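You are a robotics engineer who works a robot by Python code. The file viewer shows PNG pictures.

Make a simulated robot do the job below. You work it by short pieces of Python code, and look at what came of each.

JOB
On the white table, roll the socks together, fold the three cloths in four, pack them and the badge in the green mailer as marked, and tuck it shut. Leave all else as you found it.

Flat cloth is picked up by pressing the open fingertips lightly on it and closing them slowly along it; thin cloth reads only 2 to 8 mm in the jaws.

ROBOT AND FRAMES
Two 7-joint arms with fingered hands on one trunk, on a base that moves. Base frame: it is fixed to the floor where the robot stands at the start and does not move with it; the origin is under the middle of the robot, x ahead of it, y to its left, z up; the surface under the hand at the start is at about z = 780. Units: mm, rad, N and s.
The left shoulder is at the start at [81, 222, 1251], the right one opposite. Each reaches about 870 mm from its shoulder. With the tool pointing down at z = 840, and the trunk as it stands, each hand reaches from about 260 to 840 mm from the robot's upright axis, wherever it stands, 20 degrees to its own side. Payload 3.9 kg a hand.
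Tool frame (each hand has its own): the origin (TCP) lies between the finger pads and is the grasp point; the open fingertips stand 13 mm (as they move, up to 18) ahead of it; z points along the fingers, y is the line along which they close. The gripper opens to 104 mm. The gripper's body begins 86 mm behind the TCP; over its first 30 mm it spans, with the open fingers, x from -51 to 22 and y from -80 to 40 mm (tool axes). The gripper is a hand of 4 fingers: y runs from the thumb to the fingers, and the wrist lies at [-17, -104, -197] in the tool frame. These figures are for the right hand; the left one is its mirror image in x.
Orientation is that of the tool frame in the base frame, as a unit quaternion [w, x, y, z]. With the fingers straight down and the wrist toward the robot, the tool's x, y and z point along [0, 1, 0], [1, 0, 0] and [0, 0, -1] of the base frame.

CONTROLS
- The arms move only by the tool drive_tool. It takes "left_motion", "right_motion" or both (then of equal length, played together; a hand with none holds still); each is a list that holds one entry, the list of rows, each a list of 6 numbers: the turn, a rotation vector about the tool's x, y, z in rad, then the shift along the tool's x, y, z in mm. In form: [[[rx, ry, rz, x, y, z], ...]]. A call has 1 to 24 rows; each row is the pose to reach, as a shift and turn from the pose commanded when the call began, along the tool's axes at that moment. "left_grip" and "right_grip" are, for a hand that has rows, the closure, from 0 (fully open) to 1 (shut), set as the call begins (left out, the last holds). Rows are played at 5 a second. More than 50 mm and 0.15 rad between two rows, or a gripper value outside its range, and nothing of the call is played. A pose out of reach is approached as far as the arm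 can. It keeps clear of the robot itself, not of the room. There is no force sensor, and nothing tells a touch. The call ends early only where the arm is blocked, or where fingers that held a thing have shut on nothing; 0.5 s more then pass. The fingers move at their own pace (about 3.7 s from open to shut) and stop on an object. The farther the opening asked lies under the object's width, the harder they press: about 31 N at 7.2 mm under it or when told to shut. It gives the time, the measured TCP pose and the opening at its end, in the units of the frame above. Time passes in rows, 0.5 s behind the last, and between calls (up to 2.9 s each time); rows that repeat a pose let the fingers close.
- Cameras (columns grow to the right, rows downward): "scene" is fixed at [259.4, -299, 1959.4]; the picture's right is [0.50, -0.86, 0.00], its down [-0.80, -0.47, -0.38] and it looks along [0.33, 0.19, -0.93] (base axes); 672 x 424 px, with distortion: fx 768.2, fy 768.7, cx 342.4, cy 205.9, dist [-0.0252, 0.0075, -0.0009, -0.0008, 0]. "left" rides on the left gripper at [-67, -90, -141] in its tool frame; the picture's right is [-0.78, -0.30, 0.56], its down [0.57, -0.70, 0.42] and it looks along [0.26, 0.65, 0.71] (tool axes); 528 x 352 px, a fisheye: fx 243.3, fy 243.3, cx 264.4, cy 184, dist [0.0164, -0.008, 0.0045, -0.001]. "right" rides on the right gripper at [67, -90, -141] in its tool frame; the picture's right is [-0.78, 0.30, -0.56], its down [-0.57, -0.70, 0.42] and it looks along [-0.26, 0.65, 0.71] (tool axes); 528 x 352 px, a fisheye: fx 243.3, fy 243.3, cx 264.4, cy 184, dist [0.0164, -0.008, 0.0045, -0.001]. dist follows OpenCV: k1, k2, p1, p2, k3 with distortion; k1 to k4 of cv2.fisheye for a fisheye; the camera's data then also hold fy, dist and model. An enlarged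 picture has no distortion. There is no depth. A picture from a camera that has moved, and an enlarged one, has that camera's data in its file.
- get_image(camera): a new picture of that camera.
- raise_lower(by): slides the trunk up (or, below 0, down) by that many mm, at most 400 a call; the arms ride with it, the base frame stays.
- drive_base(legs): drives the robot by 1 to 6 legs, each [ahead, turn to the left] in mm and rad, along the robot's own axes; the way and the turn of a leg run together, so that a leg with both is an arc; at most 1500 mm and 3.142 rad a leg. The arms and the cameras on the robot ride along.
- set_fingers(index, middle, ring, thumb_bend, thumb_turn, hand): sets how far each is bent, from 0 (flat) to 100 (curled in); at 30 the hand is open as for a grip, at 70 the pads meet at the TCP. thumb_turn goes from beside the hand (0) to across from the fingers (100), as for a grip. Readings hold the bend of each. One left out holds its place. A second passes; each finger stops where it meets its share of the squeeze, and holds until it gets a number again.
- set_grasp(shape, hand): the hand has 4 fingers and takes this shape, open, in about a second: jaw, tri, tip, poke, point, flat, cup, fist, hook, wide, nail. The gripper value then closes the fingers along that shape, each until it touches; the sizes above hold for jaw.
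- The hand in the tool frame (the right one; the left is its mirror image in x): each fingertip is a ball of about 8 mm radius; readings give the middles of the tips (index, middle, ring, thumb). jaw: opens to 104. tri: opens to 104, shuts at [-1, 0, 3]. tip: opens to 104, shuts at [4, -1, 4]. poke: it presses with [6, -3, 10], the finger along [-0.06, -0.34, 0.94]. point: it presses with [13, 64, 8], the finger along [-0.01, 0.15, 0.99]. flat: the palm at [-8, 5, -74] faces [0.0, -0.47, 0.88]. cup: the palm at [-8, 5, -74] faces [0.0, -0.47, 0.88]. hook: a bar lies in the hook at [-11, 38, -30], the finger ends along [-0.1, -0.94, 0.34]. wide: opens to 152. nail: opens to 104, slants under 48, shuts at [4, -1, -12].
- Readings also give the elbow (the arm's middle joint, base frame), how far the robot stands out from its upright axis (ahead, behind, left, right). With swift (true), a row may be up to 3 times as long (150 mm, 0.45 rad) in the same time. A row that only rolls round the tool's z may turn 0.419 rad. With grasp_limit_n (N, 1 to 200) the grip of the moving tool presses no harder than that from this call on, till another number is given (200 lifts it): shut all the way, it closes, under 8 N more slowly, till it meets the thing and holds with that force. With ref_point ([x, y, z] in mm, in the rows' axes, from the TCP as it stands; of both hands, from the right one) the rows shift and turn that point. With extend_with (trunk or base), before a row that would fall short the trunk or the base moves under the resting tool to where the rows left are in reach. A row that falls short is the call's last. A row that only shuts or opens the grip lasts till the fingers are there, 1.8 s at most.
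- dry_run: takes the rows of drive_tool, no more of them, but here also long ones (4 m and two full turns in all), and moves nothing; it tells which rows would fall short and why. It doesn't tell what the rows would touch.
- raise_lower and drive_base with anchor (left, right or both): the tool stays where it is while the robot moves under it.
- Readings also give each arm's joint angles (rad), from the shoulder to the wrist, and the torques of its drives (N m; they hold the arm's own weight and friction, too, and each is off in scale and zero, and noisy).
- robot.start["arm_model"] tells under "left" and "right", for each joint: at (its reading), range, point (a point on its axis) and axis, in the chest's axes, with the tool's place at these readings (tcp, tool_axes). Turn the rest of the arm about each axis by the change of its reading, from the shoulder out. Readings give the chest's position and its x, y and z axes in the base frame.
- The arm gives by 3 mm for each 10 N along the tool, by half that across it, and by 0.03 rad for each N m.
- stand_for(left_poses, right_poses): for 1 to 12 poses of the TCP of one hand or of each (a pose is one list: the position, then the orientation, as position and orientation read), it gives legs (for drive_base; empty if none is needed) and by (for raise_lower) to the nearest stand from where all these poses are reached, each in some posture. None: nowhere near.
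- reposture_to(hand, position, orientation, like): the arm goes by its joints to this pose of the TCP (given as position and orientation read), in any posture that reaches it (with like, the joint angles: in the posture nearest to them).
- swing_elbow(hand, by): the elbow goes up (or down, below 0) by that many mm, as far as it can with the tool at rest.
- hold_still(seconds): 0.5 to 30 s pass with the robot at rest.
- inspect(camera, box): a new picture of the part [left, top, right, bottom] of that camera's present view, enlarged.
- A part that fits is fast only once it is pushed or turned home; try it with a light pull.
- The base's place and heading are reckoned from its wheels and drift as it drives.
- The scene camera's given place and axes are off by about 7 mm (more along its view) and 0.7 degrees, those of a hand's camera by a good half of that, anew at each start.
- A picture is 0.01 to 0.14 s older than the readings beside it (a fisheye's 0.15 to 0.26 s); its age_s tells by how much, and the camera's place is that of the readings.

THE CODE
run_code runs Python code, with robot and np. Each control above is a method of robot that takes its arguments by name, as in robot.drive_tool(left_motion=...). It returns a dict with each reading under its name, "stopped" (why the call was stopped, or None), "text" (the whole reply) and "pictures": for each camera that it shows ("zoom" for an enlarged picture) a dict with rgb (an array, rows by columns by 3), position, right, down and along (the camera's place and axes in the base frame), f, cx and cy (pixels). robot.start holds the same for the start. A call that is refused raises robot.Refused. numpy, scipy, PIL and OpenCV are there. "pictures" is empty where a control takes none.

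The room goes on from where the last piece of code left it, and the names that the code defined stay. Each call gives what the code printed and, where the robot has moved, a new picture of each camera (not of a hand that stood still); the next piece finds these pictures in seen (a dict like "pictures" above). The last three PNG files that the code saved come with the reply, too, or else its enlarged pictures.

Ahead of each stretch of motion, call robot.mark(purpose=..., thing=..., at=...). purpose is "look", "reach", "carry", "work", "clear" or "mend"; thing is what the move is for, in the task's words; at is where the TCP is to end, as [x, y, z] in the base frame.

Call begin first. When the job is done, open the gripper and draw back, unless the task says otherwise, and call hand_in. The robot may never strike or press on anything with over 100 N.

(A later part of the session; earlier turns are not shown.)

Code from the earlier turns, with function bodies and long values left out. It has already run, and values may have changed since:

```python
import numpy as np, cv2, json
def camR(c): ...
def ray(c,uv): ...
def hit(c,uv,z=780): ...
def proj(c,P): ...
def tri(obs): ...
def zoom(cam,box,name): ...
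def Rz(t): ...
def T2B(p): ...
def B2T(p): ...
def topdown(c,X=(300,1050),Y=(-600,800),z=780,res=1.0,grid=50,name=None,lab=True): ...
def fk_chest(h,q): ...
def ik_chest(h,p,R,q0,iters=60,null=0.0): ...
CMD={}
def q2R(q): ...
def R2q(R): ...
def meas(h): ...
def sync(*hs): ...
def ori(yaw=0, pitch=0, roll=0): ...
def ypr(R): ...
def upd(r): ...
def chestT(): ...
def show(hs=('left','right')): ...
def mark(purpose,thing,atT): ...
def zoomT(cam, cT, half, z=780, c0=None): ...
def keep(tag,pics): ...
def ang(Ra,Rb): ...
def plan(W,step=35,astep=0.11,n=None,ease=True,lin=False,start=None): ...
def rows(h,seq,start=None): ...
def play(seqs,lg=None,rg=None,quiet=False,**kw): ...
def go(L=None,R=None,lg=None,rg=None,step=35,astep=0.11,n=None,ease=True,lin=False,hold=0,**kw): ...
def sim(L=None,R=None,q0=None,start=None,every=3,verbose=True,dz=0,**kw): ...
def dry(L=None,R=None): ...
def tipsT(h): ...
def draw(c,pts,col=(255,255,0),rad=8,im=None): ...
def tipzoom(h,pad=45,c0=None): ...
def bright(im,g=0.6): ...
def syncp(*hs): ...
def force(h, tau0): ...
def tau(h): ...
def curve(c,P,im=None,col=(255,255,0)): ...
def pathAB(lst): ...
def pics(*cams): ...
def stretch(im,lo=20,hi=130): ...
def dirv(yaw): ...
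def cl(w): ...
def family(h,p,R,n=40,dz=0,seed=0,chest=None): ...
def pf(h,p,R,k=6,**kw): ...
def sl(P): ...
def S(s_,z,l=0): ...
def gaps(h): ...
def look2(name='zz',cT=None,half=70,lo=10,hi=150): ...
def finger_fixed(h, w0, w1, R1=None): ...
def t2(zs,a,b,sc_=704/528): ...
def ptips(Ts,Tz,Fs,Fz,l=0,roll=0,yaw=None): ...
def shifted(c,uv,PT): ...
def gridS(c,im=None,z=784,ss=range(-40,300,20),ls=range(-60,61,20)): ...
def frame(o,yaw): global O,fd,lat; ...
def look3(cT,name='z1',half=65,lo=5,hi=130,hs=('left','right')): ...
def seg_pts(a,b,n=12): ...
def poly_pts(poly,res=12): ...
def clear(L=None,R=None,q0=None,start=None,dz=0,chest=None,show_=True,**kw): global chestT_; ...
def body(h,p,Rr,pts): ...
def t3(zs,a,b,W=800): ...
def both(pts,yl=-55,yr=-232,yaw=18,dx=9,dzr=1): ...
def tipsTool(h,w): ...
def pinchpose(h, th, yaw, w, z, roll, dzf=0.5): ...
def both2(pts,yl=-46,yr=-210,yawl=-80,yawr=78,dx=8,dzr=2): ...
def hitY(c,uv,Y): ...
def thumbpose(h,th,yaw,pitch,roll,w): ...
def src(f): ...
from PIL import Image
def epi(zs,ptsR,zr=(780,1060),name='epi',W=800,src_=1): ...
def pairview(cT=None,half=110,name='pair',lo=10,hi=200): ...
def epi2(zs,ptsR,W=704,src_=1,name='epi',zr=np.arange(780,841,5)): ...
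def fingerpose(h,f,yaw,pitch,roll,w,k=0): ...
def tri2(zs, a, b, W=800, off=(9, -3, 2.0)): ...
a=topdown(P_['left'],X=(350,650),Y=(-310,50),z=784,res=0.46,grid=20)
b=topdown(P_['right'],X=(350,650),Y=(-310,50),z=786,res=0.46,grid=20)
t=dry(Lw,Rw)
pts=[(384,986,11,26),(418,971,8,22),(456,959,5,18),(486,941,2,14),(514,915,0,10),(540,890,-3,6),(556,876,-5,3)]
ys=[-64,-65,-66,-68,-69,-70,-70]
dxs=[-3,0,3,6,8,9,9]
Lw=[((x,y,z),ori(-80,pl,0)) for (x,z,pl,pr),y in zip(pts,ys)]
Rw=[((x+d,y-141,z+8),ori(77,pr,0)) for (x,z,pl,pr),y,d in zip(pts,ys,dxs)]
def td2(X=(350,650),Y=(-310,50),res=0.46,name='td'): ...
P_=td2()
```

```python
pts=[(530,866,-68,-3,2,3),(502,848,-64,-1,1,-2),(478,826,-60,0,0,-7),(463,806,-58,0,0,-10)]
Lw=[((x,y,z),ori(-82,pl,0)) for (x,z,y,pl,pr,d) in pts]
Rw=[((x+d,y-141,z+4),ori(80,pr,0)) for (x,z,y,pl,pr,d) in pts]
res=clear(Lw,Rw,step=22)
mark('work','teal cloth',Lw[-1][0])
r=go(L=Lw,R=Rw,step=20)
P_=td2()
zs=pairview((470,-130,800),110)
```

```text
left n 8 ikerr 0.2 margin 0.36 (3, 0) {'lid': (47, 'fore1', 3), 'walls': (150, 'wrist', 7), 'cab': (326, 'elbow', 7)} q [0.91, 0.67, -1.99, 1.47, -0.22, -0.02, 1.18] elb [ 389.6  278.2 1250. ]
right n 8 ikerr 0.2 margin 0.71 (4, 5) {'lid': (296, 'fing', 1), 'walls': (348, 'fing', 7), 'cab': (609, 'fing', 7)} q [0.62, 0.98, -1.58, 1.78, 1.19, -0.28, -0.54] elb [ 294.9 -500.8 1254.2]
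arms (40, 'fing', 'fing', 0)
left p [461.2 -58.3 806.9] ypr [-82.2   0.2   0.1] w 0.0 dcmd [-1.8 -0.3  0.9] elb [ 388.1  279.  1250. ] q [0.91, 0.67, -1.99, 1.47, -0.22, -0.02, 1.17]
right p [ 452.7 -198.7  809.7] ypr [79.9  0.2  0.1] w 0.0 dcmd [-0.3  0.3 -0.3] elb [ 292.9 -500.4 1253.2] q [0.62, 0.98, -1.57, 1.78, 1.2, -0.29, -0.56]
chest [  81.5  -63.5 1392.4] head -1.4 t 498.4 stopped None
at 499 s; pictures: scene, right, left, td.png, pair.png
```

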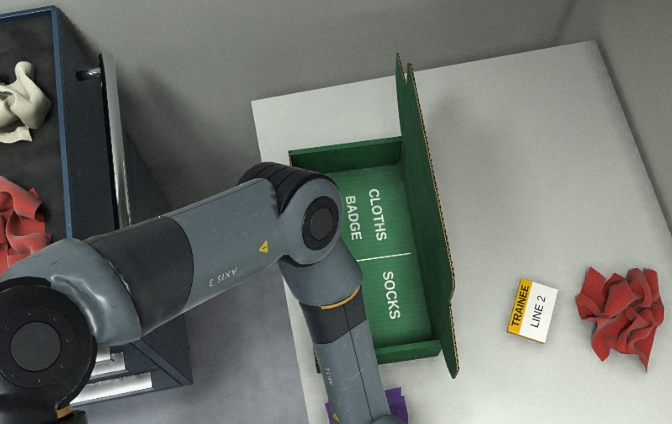

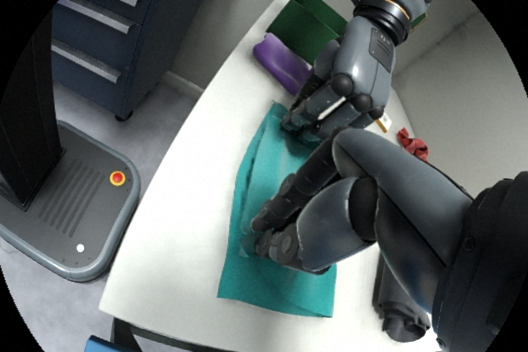

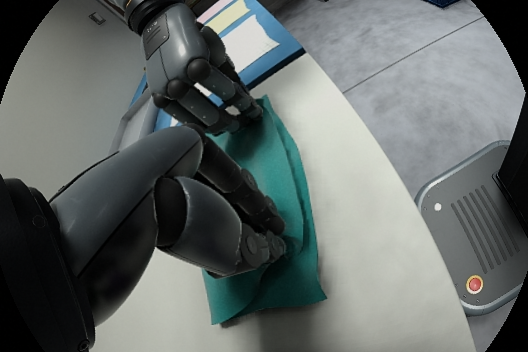

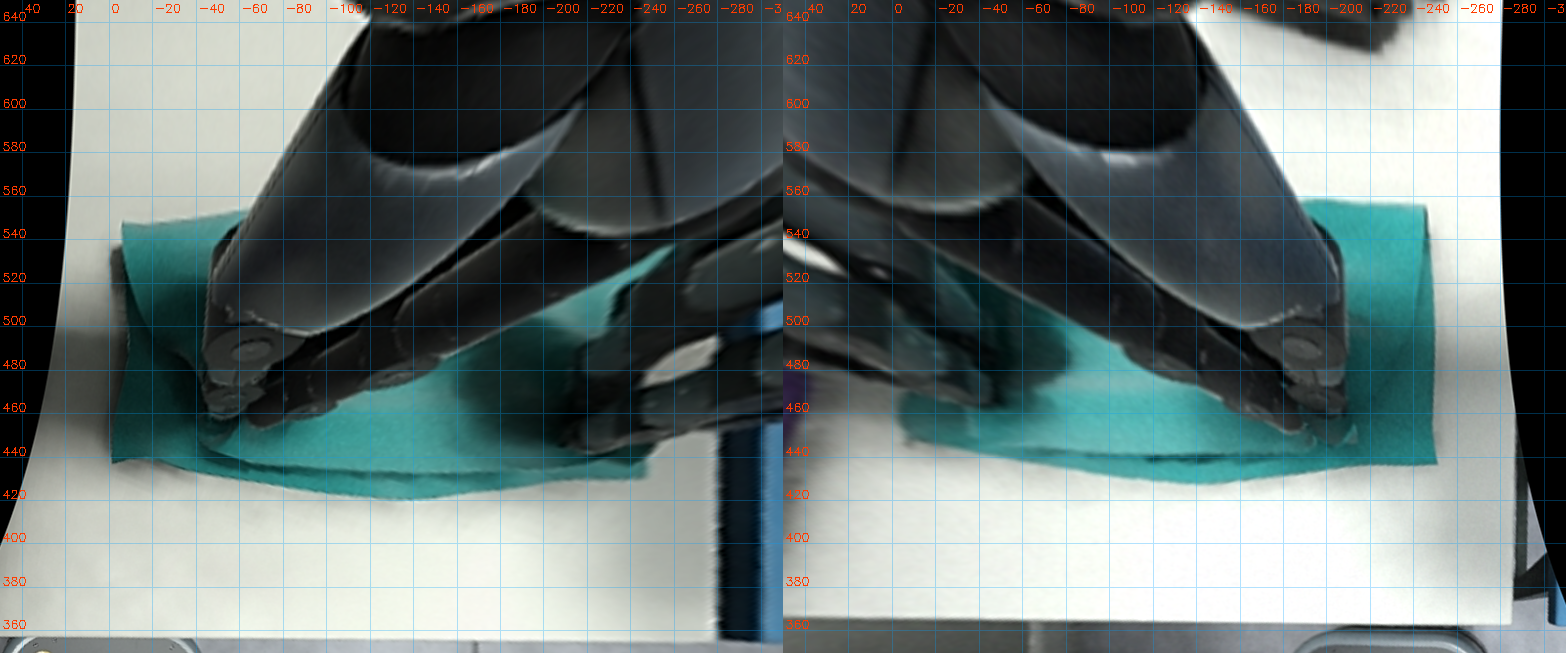

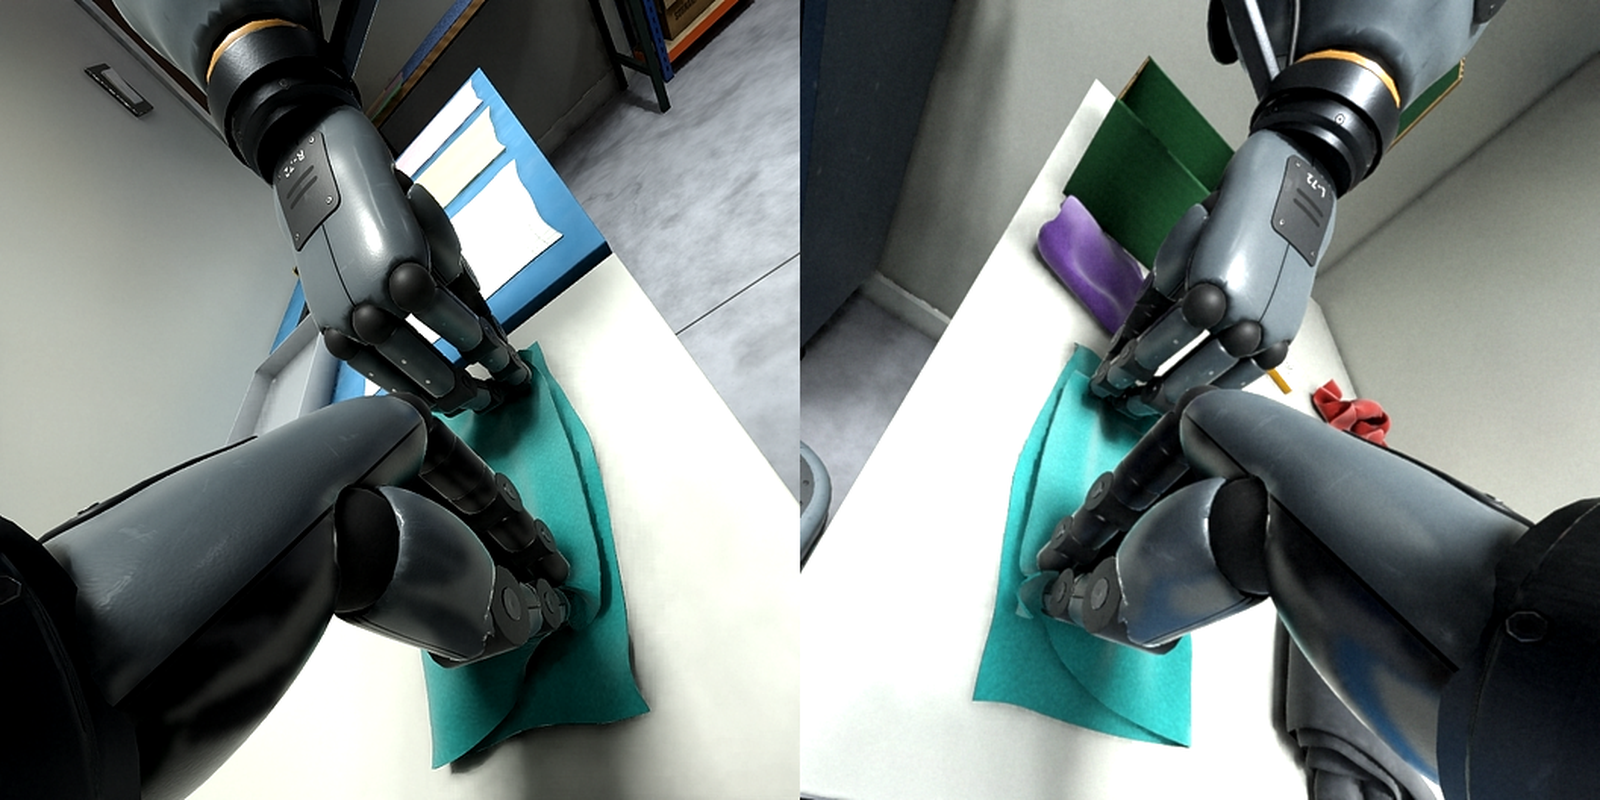

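```python
zs=look3((455,-45,795),'z1',half=38,lo=5,hi=130)
zs2=look3((450,-210,795),'z2',half=38,lo=5,hi=150)
```

```text
at 499 s; pictures: z1.png, z2.png
```

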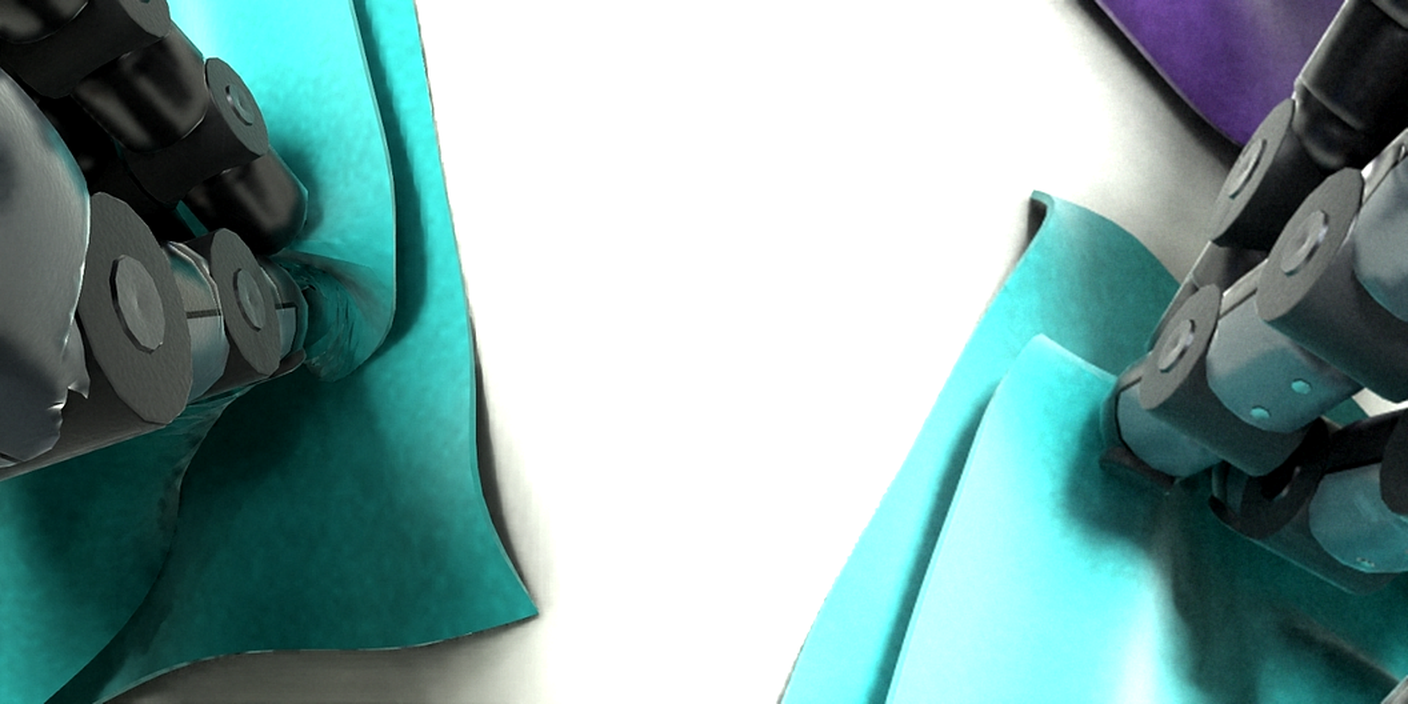

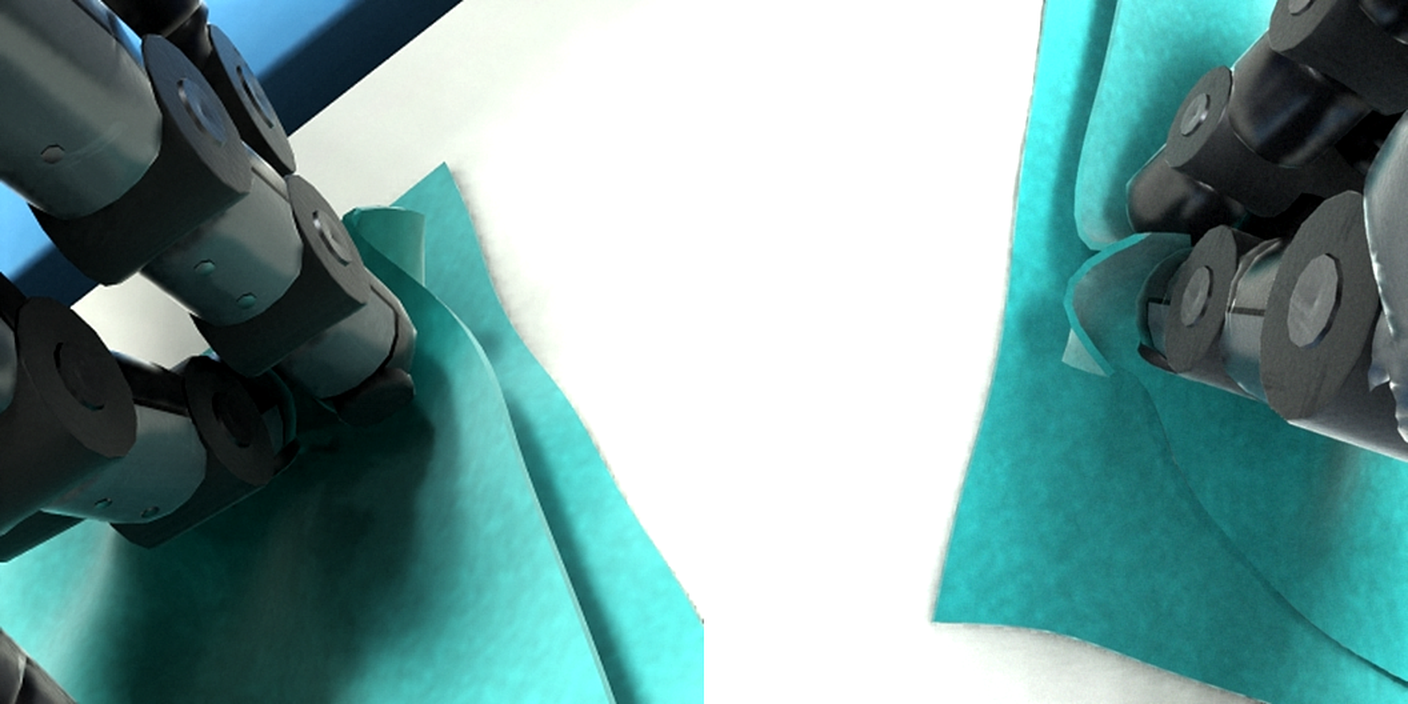

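```python
Lw=[((462,-52,842),ori(-82,-14,0))]
Rw=[((448,-188,814),ori(80,0,0))]
clear(Lw,Rw)
mark('mend','teal cloth corner',Lw[-1][0])
r=go(L=Lw,R=Rw,step=16)
zs=look3((448,-38,810),'z1',half=45,lo=5,hi=150)
```

```text
left n 4 ikerr 0.1 margin 0.17 (3, 3) {'lid': (62, 'fore1', 0), 'walls': (162, 'wrist', 0), 'cab': (348, 'elbow', 0)} q [1.38, 0.48, -2.4, 1.64, 0.07, -0.16, 1.4] elb [ 456.8  198.3 1346. ]
right n 4 ikerr 0.1 margin 0.71 (4, 3) {'lid': (300, 'fing', 3), 'walls': (337, 'fing', 3), 'cab': (597, 'fing', 3)} q [0.58, 0.97, -1.54, 1.8, 1.1, -0.32, -0.48] elb [ 287.  -500.7 1246.9]
arms (30, 'fing', 'fing', 3)
left p [460.  -52.8 842.6] ypr [-82.3 -13.9  -0.2] w 0.0 dcmd [-2.  -0.8  0.6] elb [ 457.9  194.7 1348. ] q [1.4, 0.47, -2.41, 1.63, -0.02, -0.14, 1.49]
right p [ 447.9 -187.7  814.1] ypr [79.9  0.3  0.2] w 0.0 dcmd [-0.1  0.3  0.1] elb [ 287.4 -500.9 1247. ] q [0.58, 0.97, -1.54, 1.8, 1.1, -0.31, -0.48]
chest [  81.   -63.7 1391.8] head -1.4 t 499.8 stopped None
at 500 s; pictures: scene, right, left, z1.png
```

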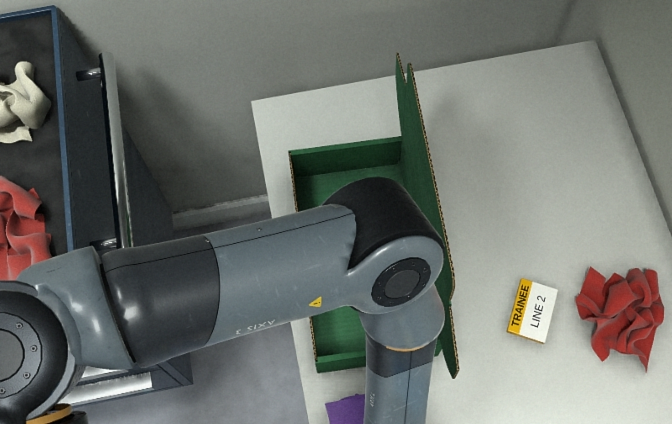

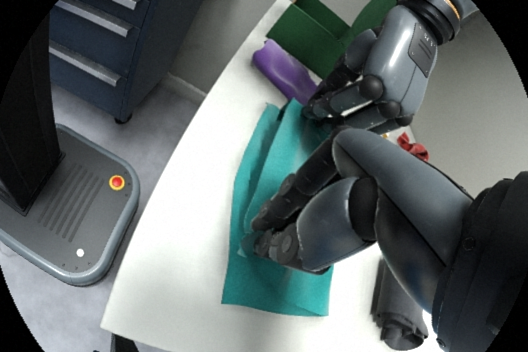

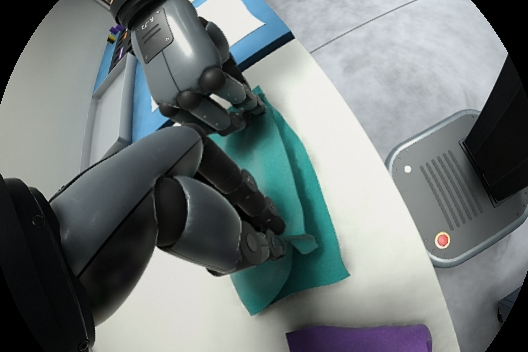

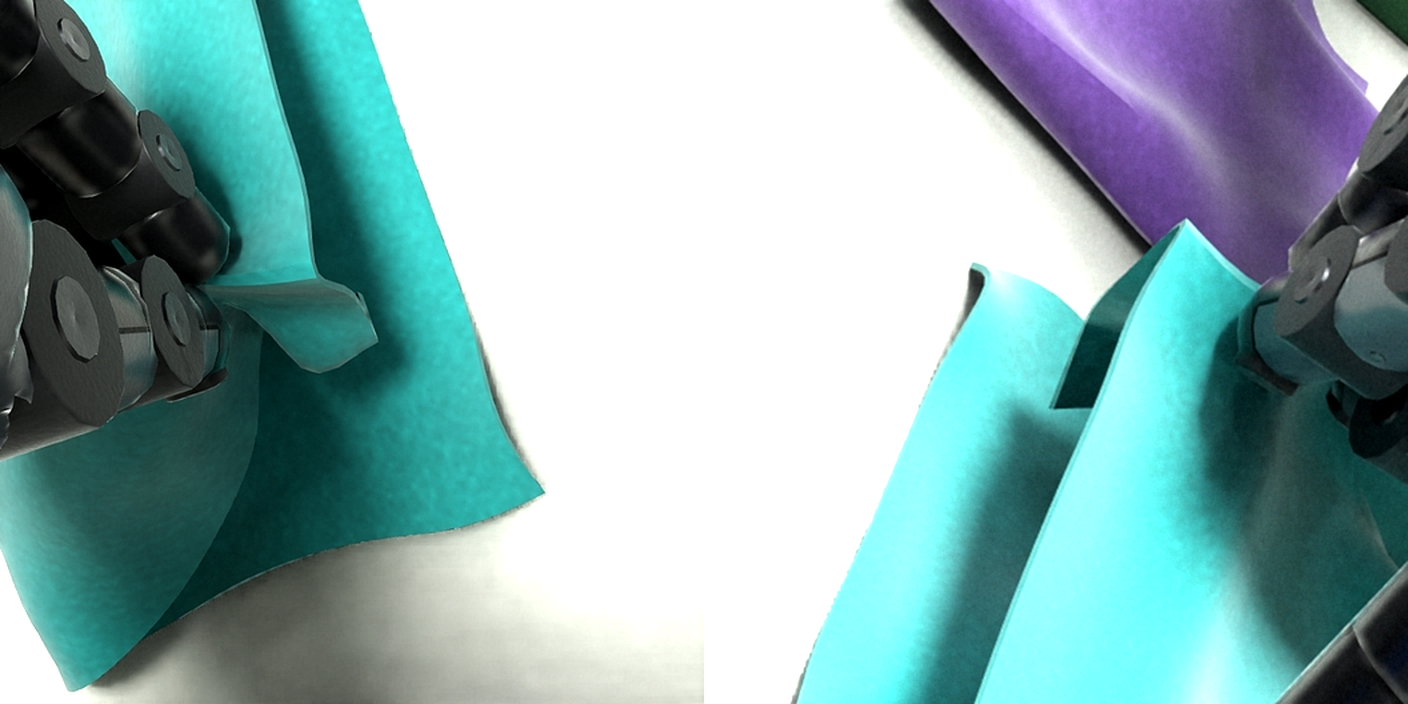

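```python
Lw=[((459,-42,836),ori(-82,-16,0)),((459,-53,816),ori(-82,-14,0)),((459,-64,801),ori(-82,-8,0))]
Rw=[((447,-181,813),ori(80,0,0)),((447,-192,807),ori(80,0,0)),((447,-203,801),ori(80,0,0))]
mark('work','teal cloth',Lw[-1][0])
r=go(L=Lw,R=Rw,step=12,quiet=True)
zs=look3((448,-38,800),'z2',half=45,lo=5,hi=150)
show()
```

```text
left p [456.9 -64.6 802.4] ypr [-82.4  -8.1  -0.1] w 0.0 dcmd [-2.1 -0.6  1.4] elb [ 429.5  226.3 1283. ] q [1.14, 0.52, -2.24, 1.47, -0.14, -0.1, 1.38]
right p [ 446.8 -202.8  800.6] ypr [79.9  0.2  0.1] w 0.0 dcmd [-0.2  0.2 -0.4] elb [ 291.5 -500.4 1250. ] q [0.61, 0.98, -1.58, 1.76, 1.21, -0.26, -0.57]
chest [  80.8  -63.3 1391.9] head -1.4 t 501.6 stopped None
at 502 s; pictures: scene, right, left, z2.png
```

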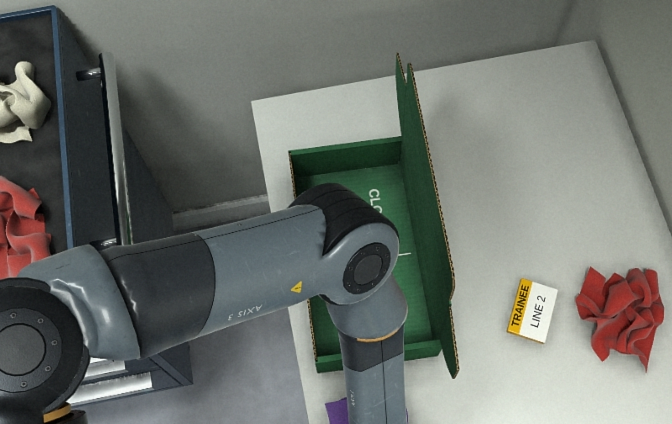

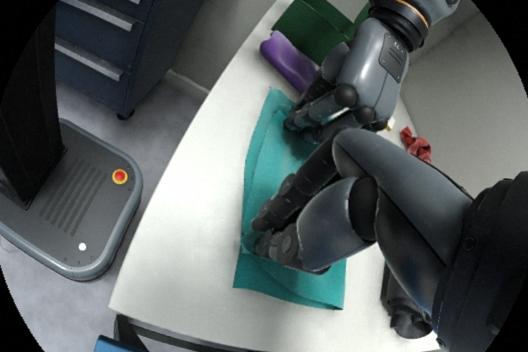

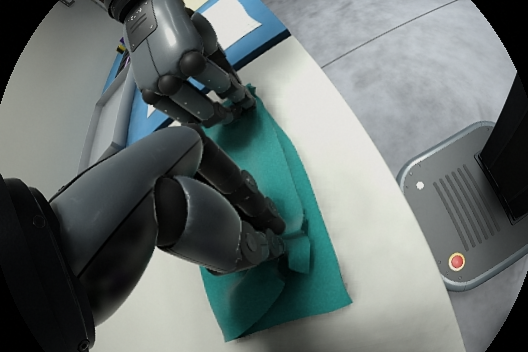

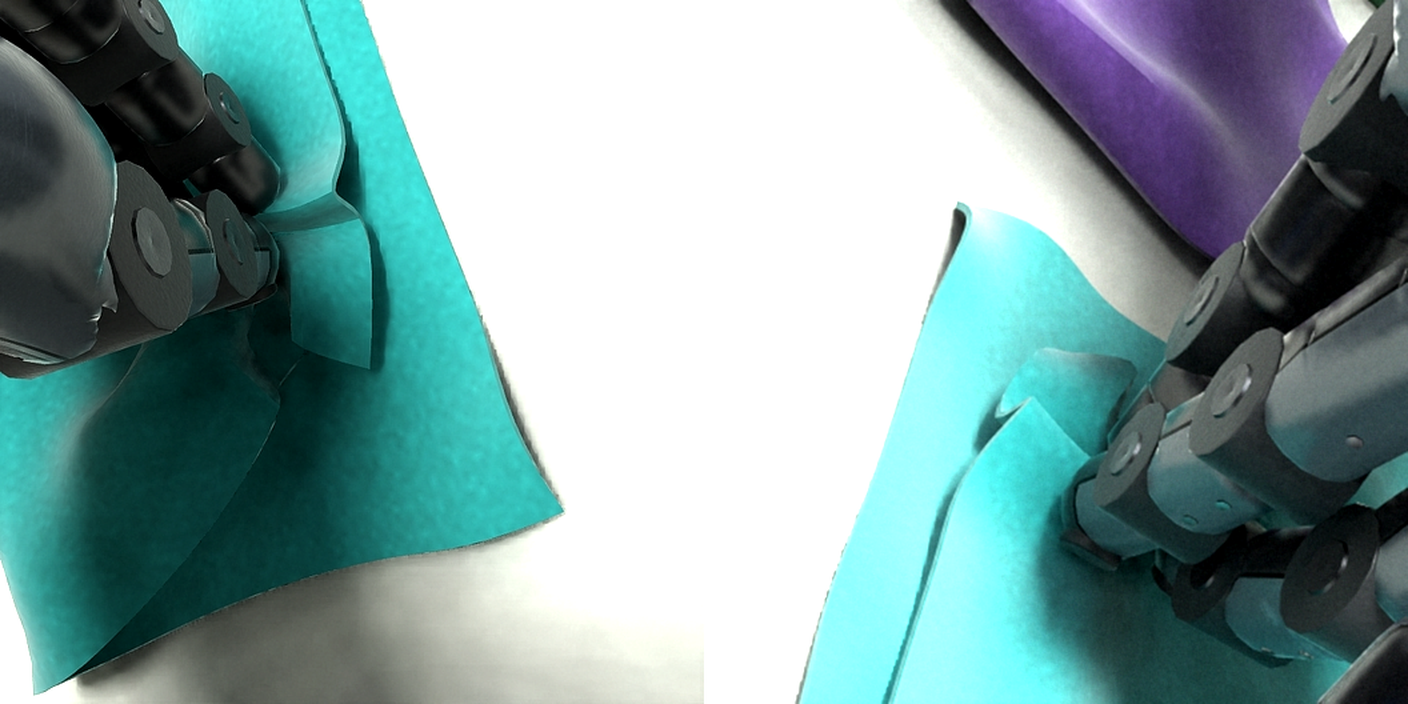

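```python
mark('clear','teal cloth',(452,-46,850))
Lw=[((452,-46,800),ori(-82,-6,0))]
Rw=[((444,-217,800),ori(80,0,0))]
r=go(L=Lw,R=Rw,n=5,hold=2,ease=False,lg=cl(33),rg=cl(33),quiet=True)
Lw=[((452,-44,830),ori(-84,-5,0)),((460,-60,885),ori(-88,-3,0))]
Rw=[((444,-220,830),ori(80,0,0)),((425,-275,900),ori(70,8,0))]
clear(Lw,Rw)
r=go(L=Lw,R=Rw,step=30)
P_=td2()
zs=pairview((480,-130,790),110)
```

```text
left n 5 ikerr 0.1 margin 0.35 (3, 4) {'lid': (61, 'fore1', 0), 'walls': (163, 'wrist', 0), 'cab': (366, 'elbow', 0)} q [1.28, 0.71, -2.22, 1.72, -0.21, -0.03, 1.35] elb [ 436.   265.9 1341.9]
right n 5 ikerr 0.1 margin 0.39 (4, 4) {'lid': (328, 'fing', 0), 'walls': (367, 'fing', 0), 'cab': (621, 'fing', 0)} q [0.63, 1.43, -1.53, 2.12, 1.82, -0.13, -1.02] elb [ 240.1 -562.6 1353.6]
arms (69, 'fing', 'fing', 0)
left p [458.2 -60.1 885.9] ypr [-88.1  -2.9   0. ] w 33.5 dcmd [-1.8 -0.1  0.9] elb [ 435.6  267.6 1342.1] q [1.28, 0.72, -2.21, 1.73, -0.2, -0.04, 1.33]
right p [ 424.1 -275.1  900.6] ypr [70.2  7.9 -0.2] w 32.5 dcmd [-0.9 -0.1  0.6] elb [ 237.4 -563.3 1352.1] q [0.6, 1.43, -1.51, 2.13, 1.77, -0.14, -0.99]
chest [  80.8  -63.3 1391.9] head -1.4 t 504.8 stopped None
at 505 s; pictures: scene, right, left, td.png, pair.png
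```

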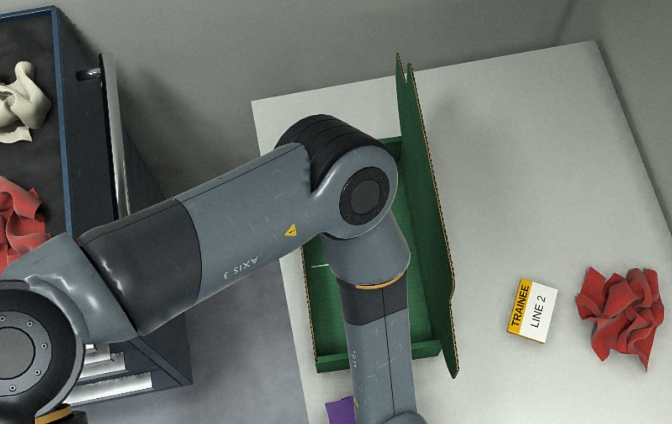

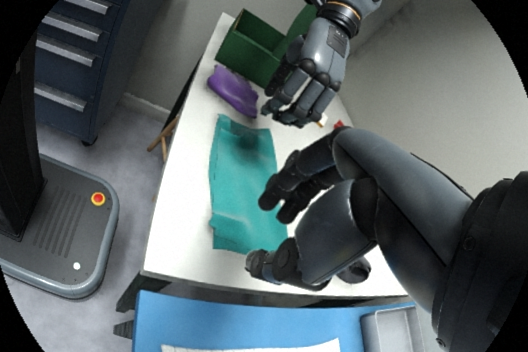

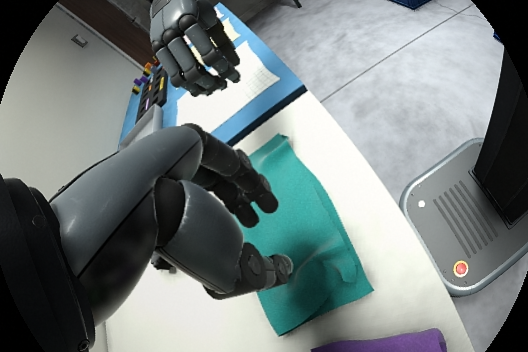

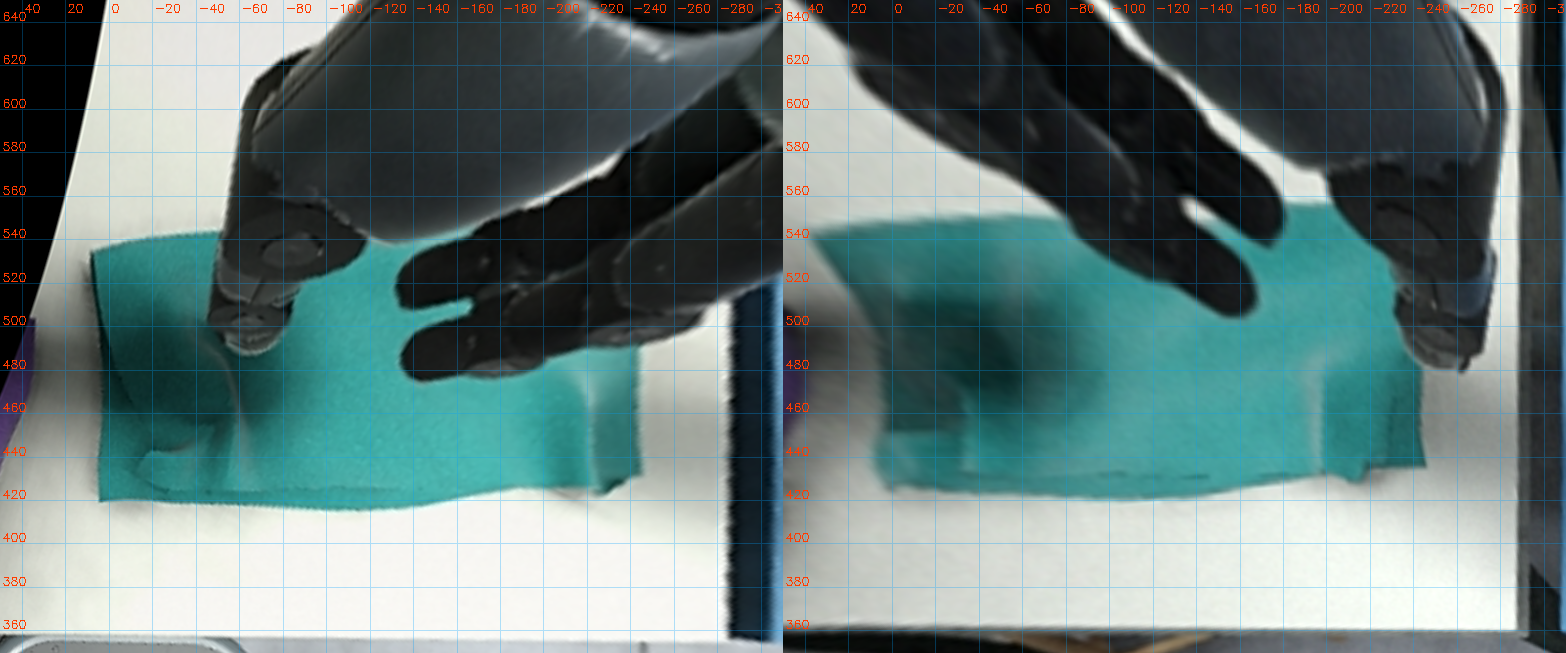

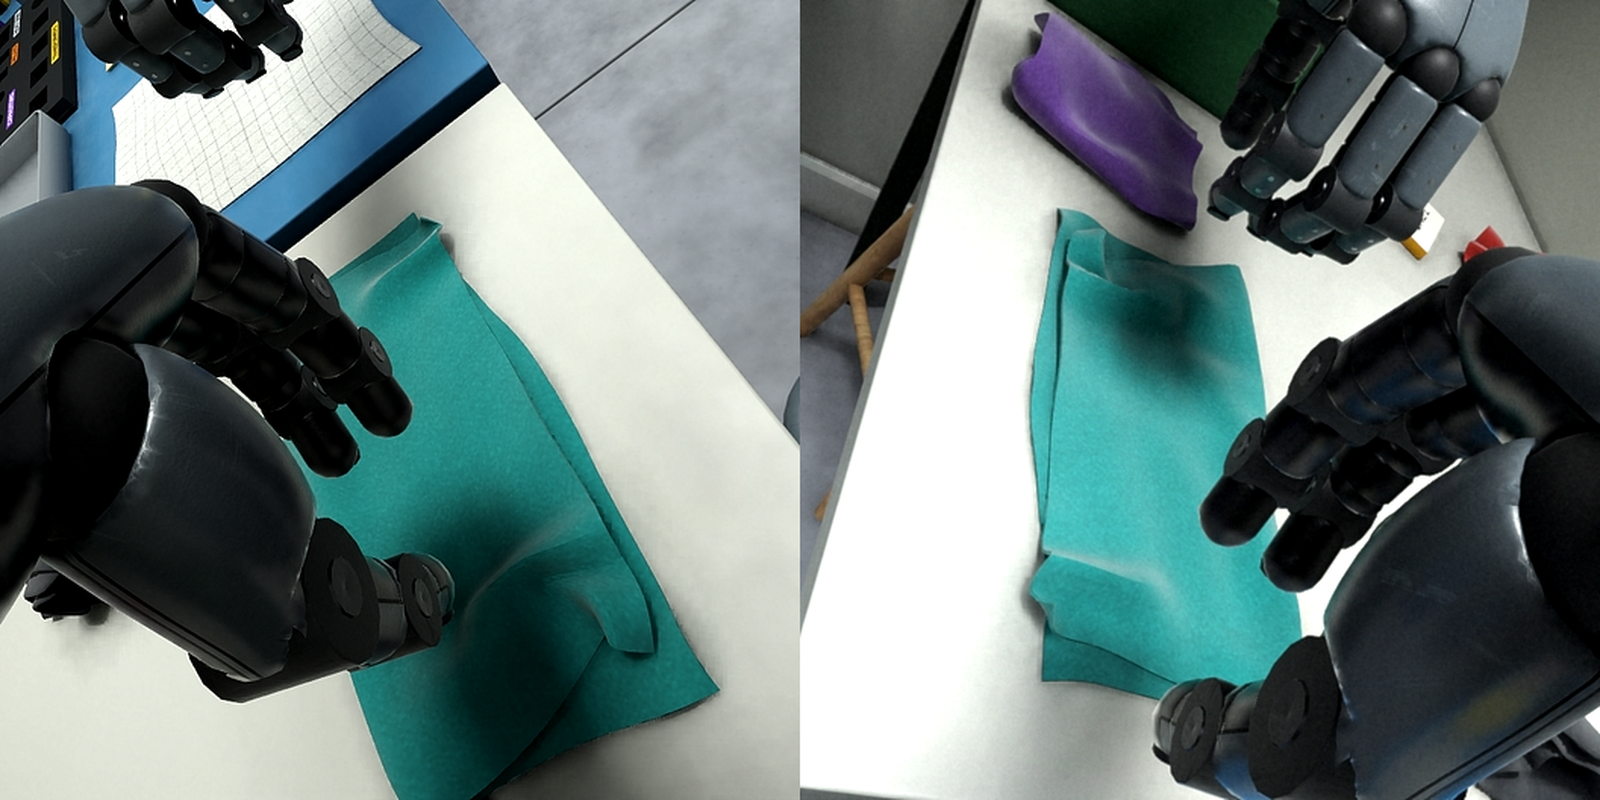

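```python
p,Rr=pinchpose('left',(480,-81),-90,60,788.4,-3,0.6)
print(p,ypr(Rr)); print((tipsTool('left',60)@Rr.T+p).round(1))
Lw=[(p+[-2,8,40],Rr),(p,Rr)]
Rw=[((415,-320,920),ori(55,8,0)),((410,-345,930),ori(45,5,0))]
clear(Lw,Rw,step=22)
mark('reach','teal cloth',p)
r=go(L=Lw,R=Rw,lg=cl(60),step=20)
print(tipsT('left').round(1))
zs=look3((482,-119,790),'z1',half=65,lo=10,hi=200)
```

```text
[ 480.2 -119.3  792.7] [-90.    1.7  -3. ]
[[ 471.1 -157.   791. ]
 [ 491.4 -157.4  789. ]
 [ 512.1 -156.3  791.8]
 [ 480.   -81.   788.4]]
left n 7 ikerr 0.0 margin 0.37 (3, 0) {'lid': (52, 'elbow', 4), 'walls': (186, 'fore2', 6), 'cab': (369, 'elbow', 6)} q [0.98, 0.42, -2.05, 1.17, -0.13, 0.21, 1.18] elb [ 407.   207.6 1236.5]
right n 7 ikerr 0.2 margin 0.27 (4, 6) {'lid': (390, 'fing', 0), 'walls': (447, 'fing', 0), 'cab': (670, 'fing', 0)} q [1.14, 1.62, -2.13, 2.25, 2.34, 0.21, -1.19] elb [ 239.4 -564.1 1431.9]
arms (122, 'fing', 'fing', 0)
left p [ 477.7 -120.1  794.5] ypr [-90.1   1.5  -3. ] w 56.6 dcmd [-2.4 -0.9  1.8] elb [ 407.9  208.  1239. ] q [0.98, 0.42, -2.06, 1.18, -0.14, 0.2, 1.2]
right p [ 409.3 -344.8  930.2] ypr [45.   5.  -0.3] w 32.5 dcmd [-0.7  0.2  0.2] elb [ 241.5 -563.4 1433.1] q [1.16, 1.61, -2.15, 2.25, 2.35, 0.23, -1.19]
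chest [  81.1  -63.3 1392.4] head -1.4 t 506.7 stopped None
[[ 467.8 -157.4  791.8]
 [ 489.2 -157.7  789.8]
 [ 510.4 -157.   793.7]
 [ 478.6  -80.6  791. ]]
at 507 s; pictures: scene, right, left, z1.png
```

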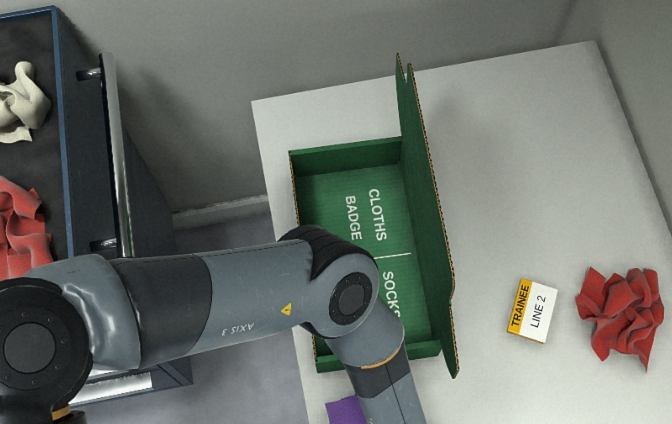

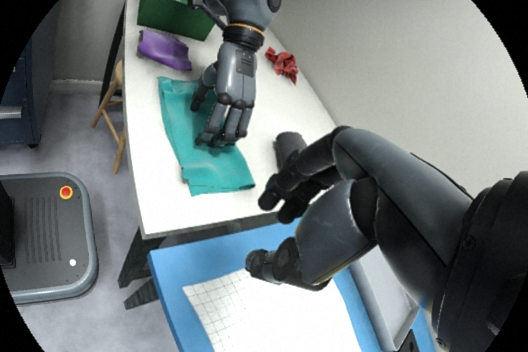

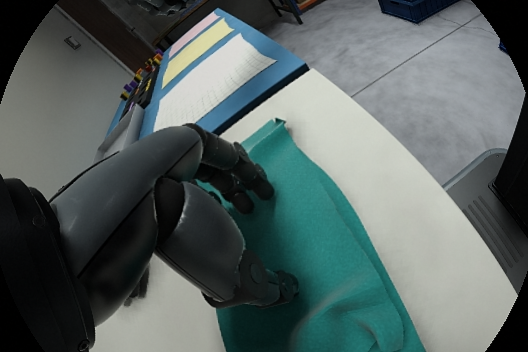

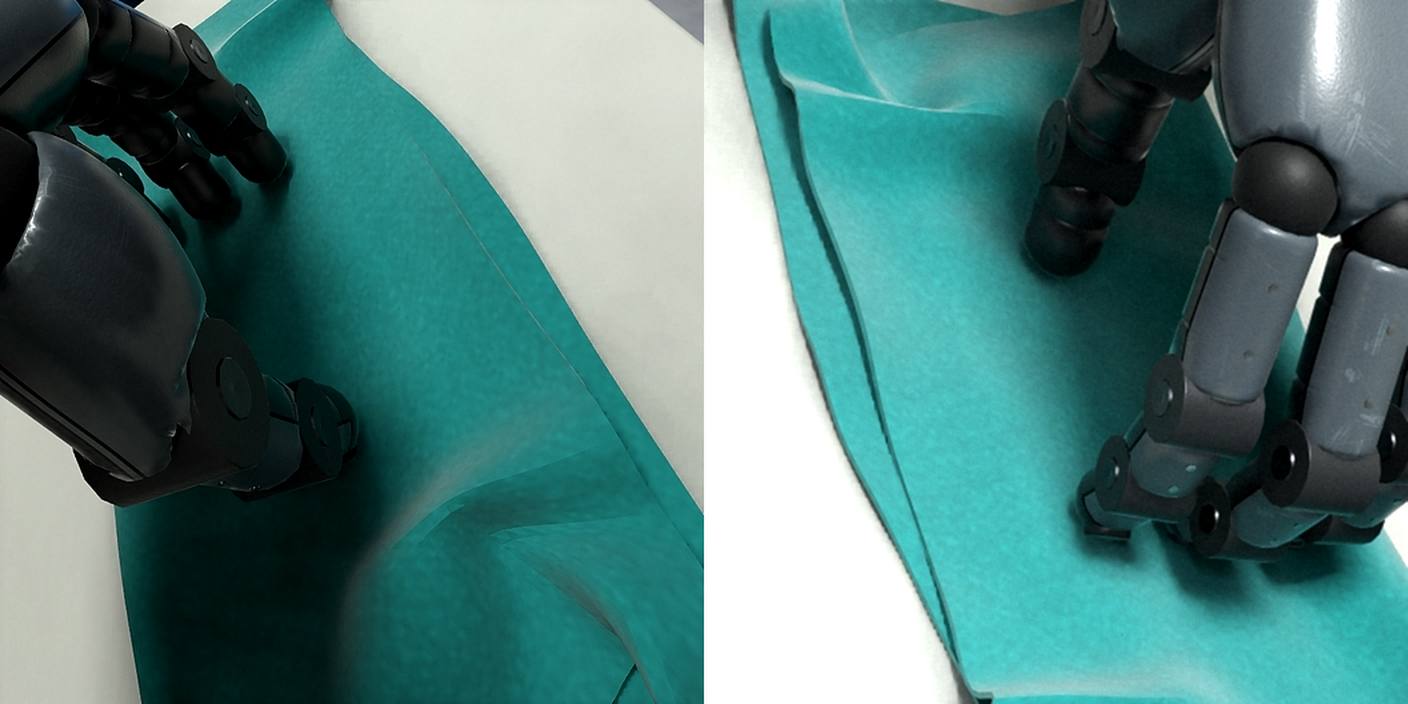

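```python
p,Rr=CMD['left']; p2=p+[0,0,-1.0]
r=go(L=[(p2,Rr)],n=1,hold=10,lg=1.0,grasp_limit_n=12)
print(tipsT('left').round(1),gaps('left'))
zs=look3((482,-119,800),'z1',half=75,lo=10,hi=200)
```

```text
left p [ 477.8 -122.1  795.4] ypr [-90.3   1.6  -2.9] w 3.1 dcmd [-2.4 -2.8  3.7] elb [ 408.8  207.2 1239. ] q [0.98, 0.42, -2.05, 1.18, -0.14, 0.2, 1.19]
chest [  80.4  -63.8 1392.6] head -1.4 t 509.4 stopped None
[[ 470.8 -127.8  790.3]
 [ 488.5 -127.7  790. ]
 [ 507.7 -124.2  794.4]
 [ 477.5 -101.1  791.7]] [11.5 12.7 22.1]
at 510 s; pictures: scene, left, z1.png
```

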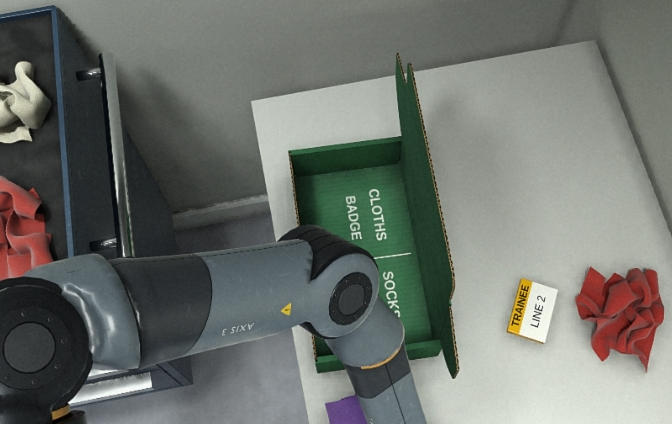

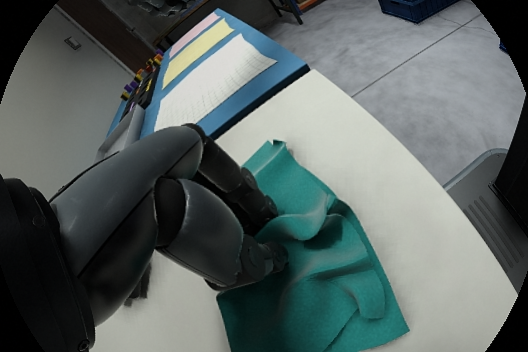

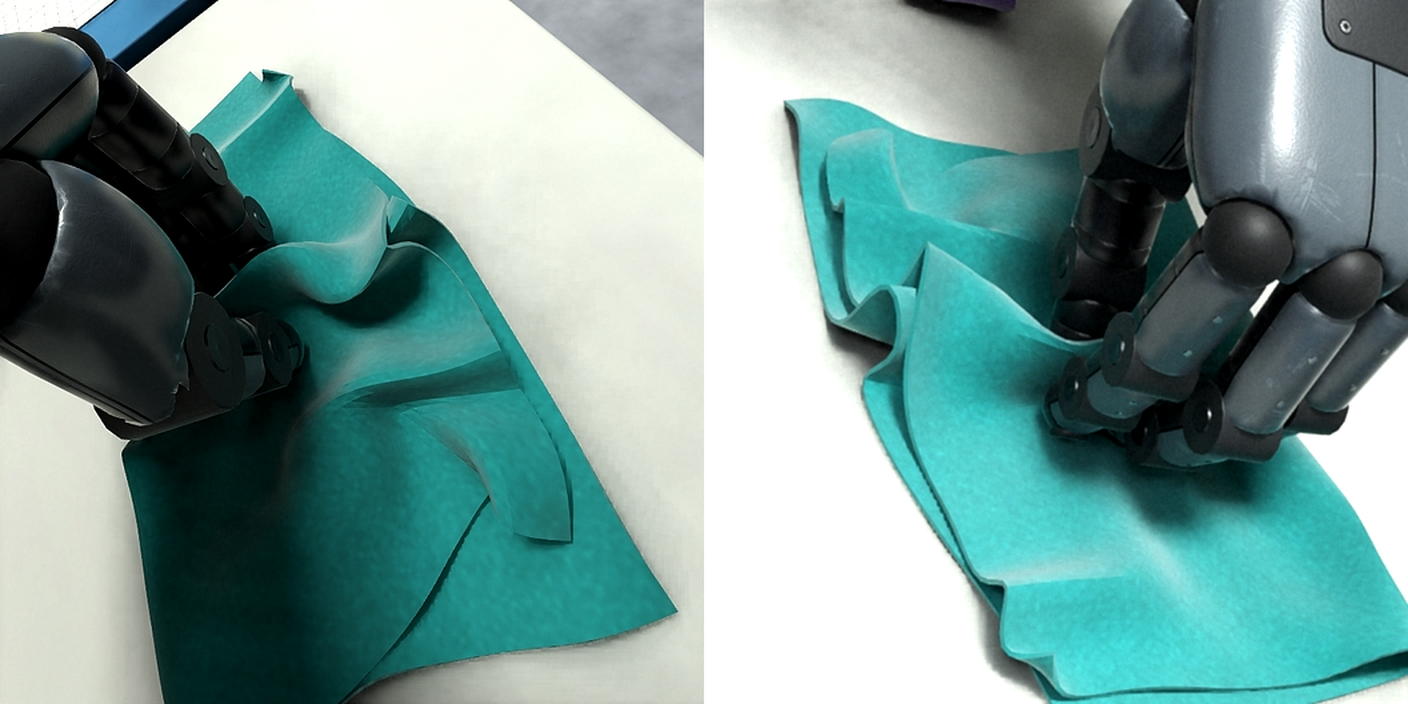

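```python
Lw=[((482,-117,860),ori(-90,1,-2)),((505,-108,935),ori(-78,0,0))]
clear(Lw,None)
mark('work','teal cloth',Lw[-1][0])
r=go(L=Lw,step=26)
print(gaps('left'))
zs=pairview((505,-108,875),80)
```

```text
left n 6 ikerr 0.0 margin 0.4 (3, 5) {'lid': (55, 'elbow', 0), 'walls': (196, 'wrist', 0), 'cab': (379, 'elbow', 0)} q [1.39, 0.68, -2.17, 1.74, -0.1, -0.1, 1.49] elb [ 448.1  245.3 1369.2]
arms (154, 'fing', 'fing', 3)
left p [ 502.6 -108.3  935.9] ypr [-78.4  -0.1  -0.1] w 0.0 dcmd [-2.4 -0.3  0.9] elb [ 448.9  246.5 1370. ] q [1.39, 0.68, -2.17, 1.76, -0.07, -0.11, 1.46]
chest [  81.1  -63.4 1392.2] head -1.4 t 511.9 stopped None
[ 1.8  3.5 15.7]
at 513 s; pictures: scene, left, pair.png
```

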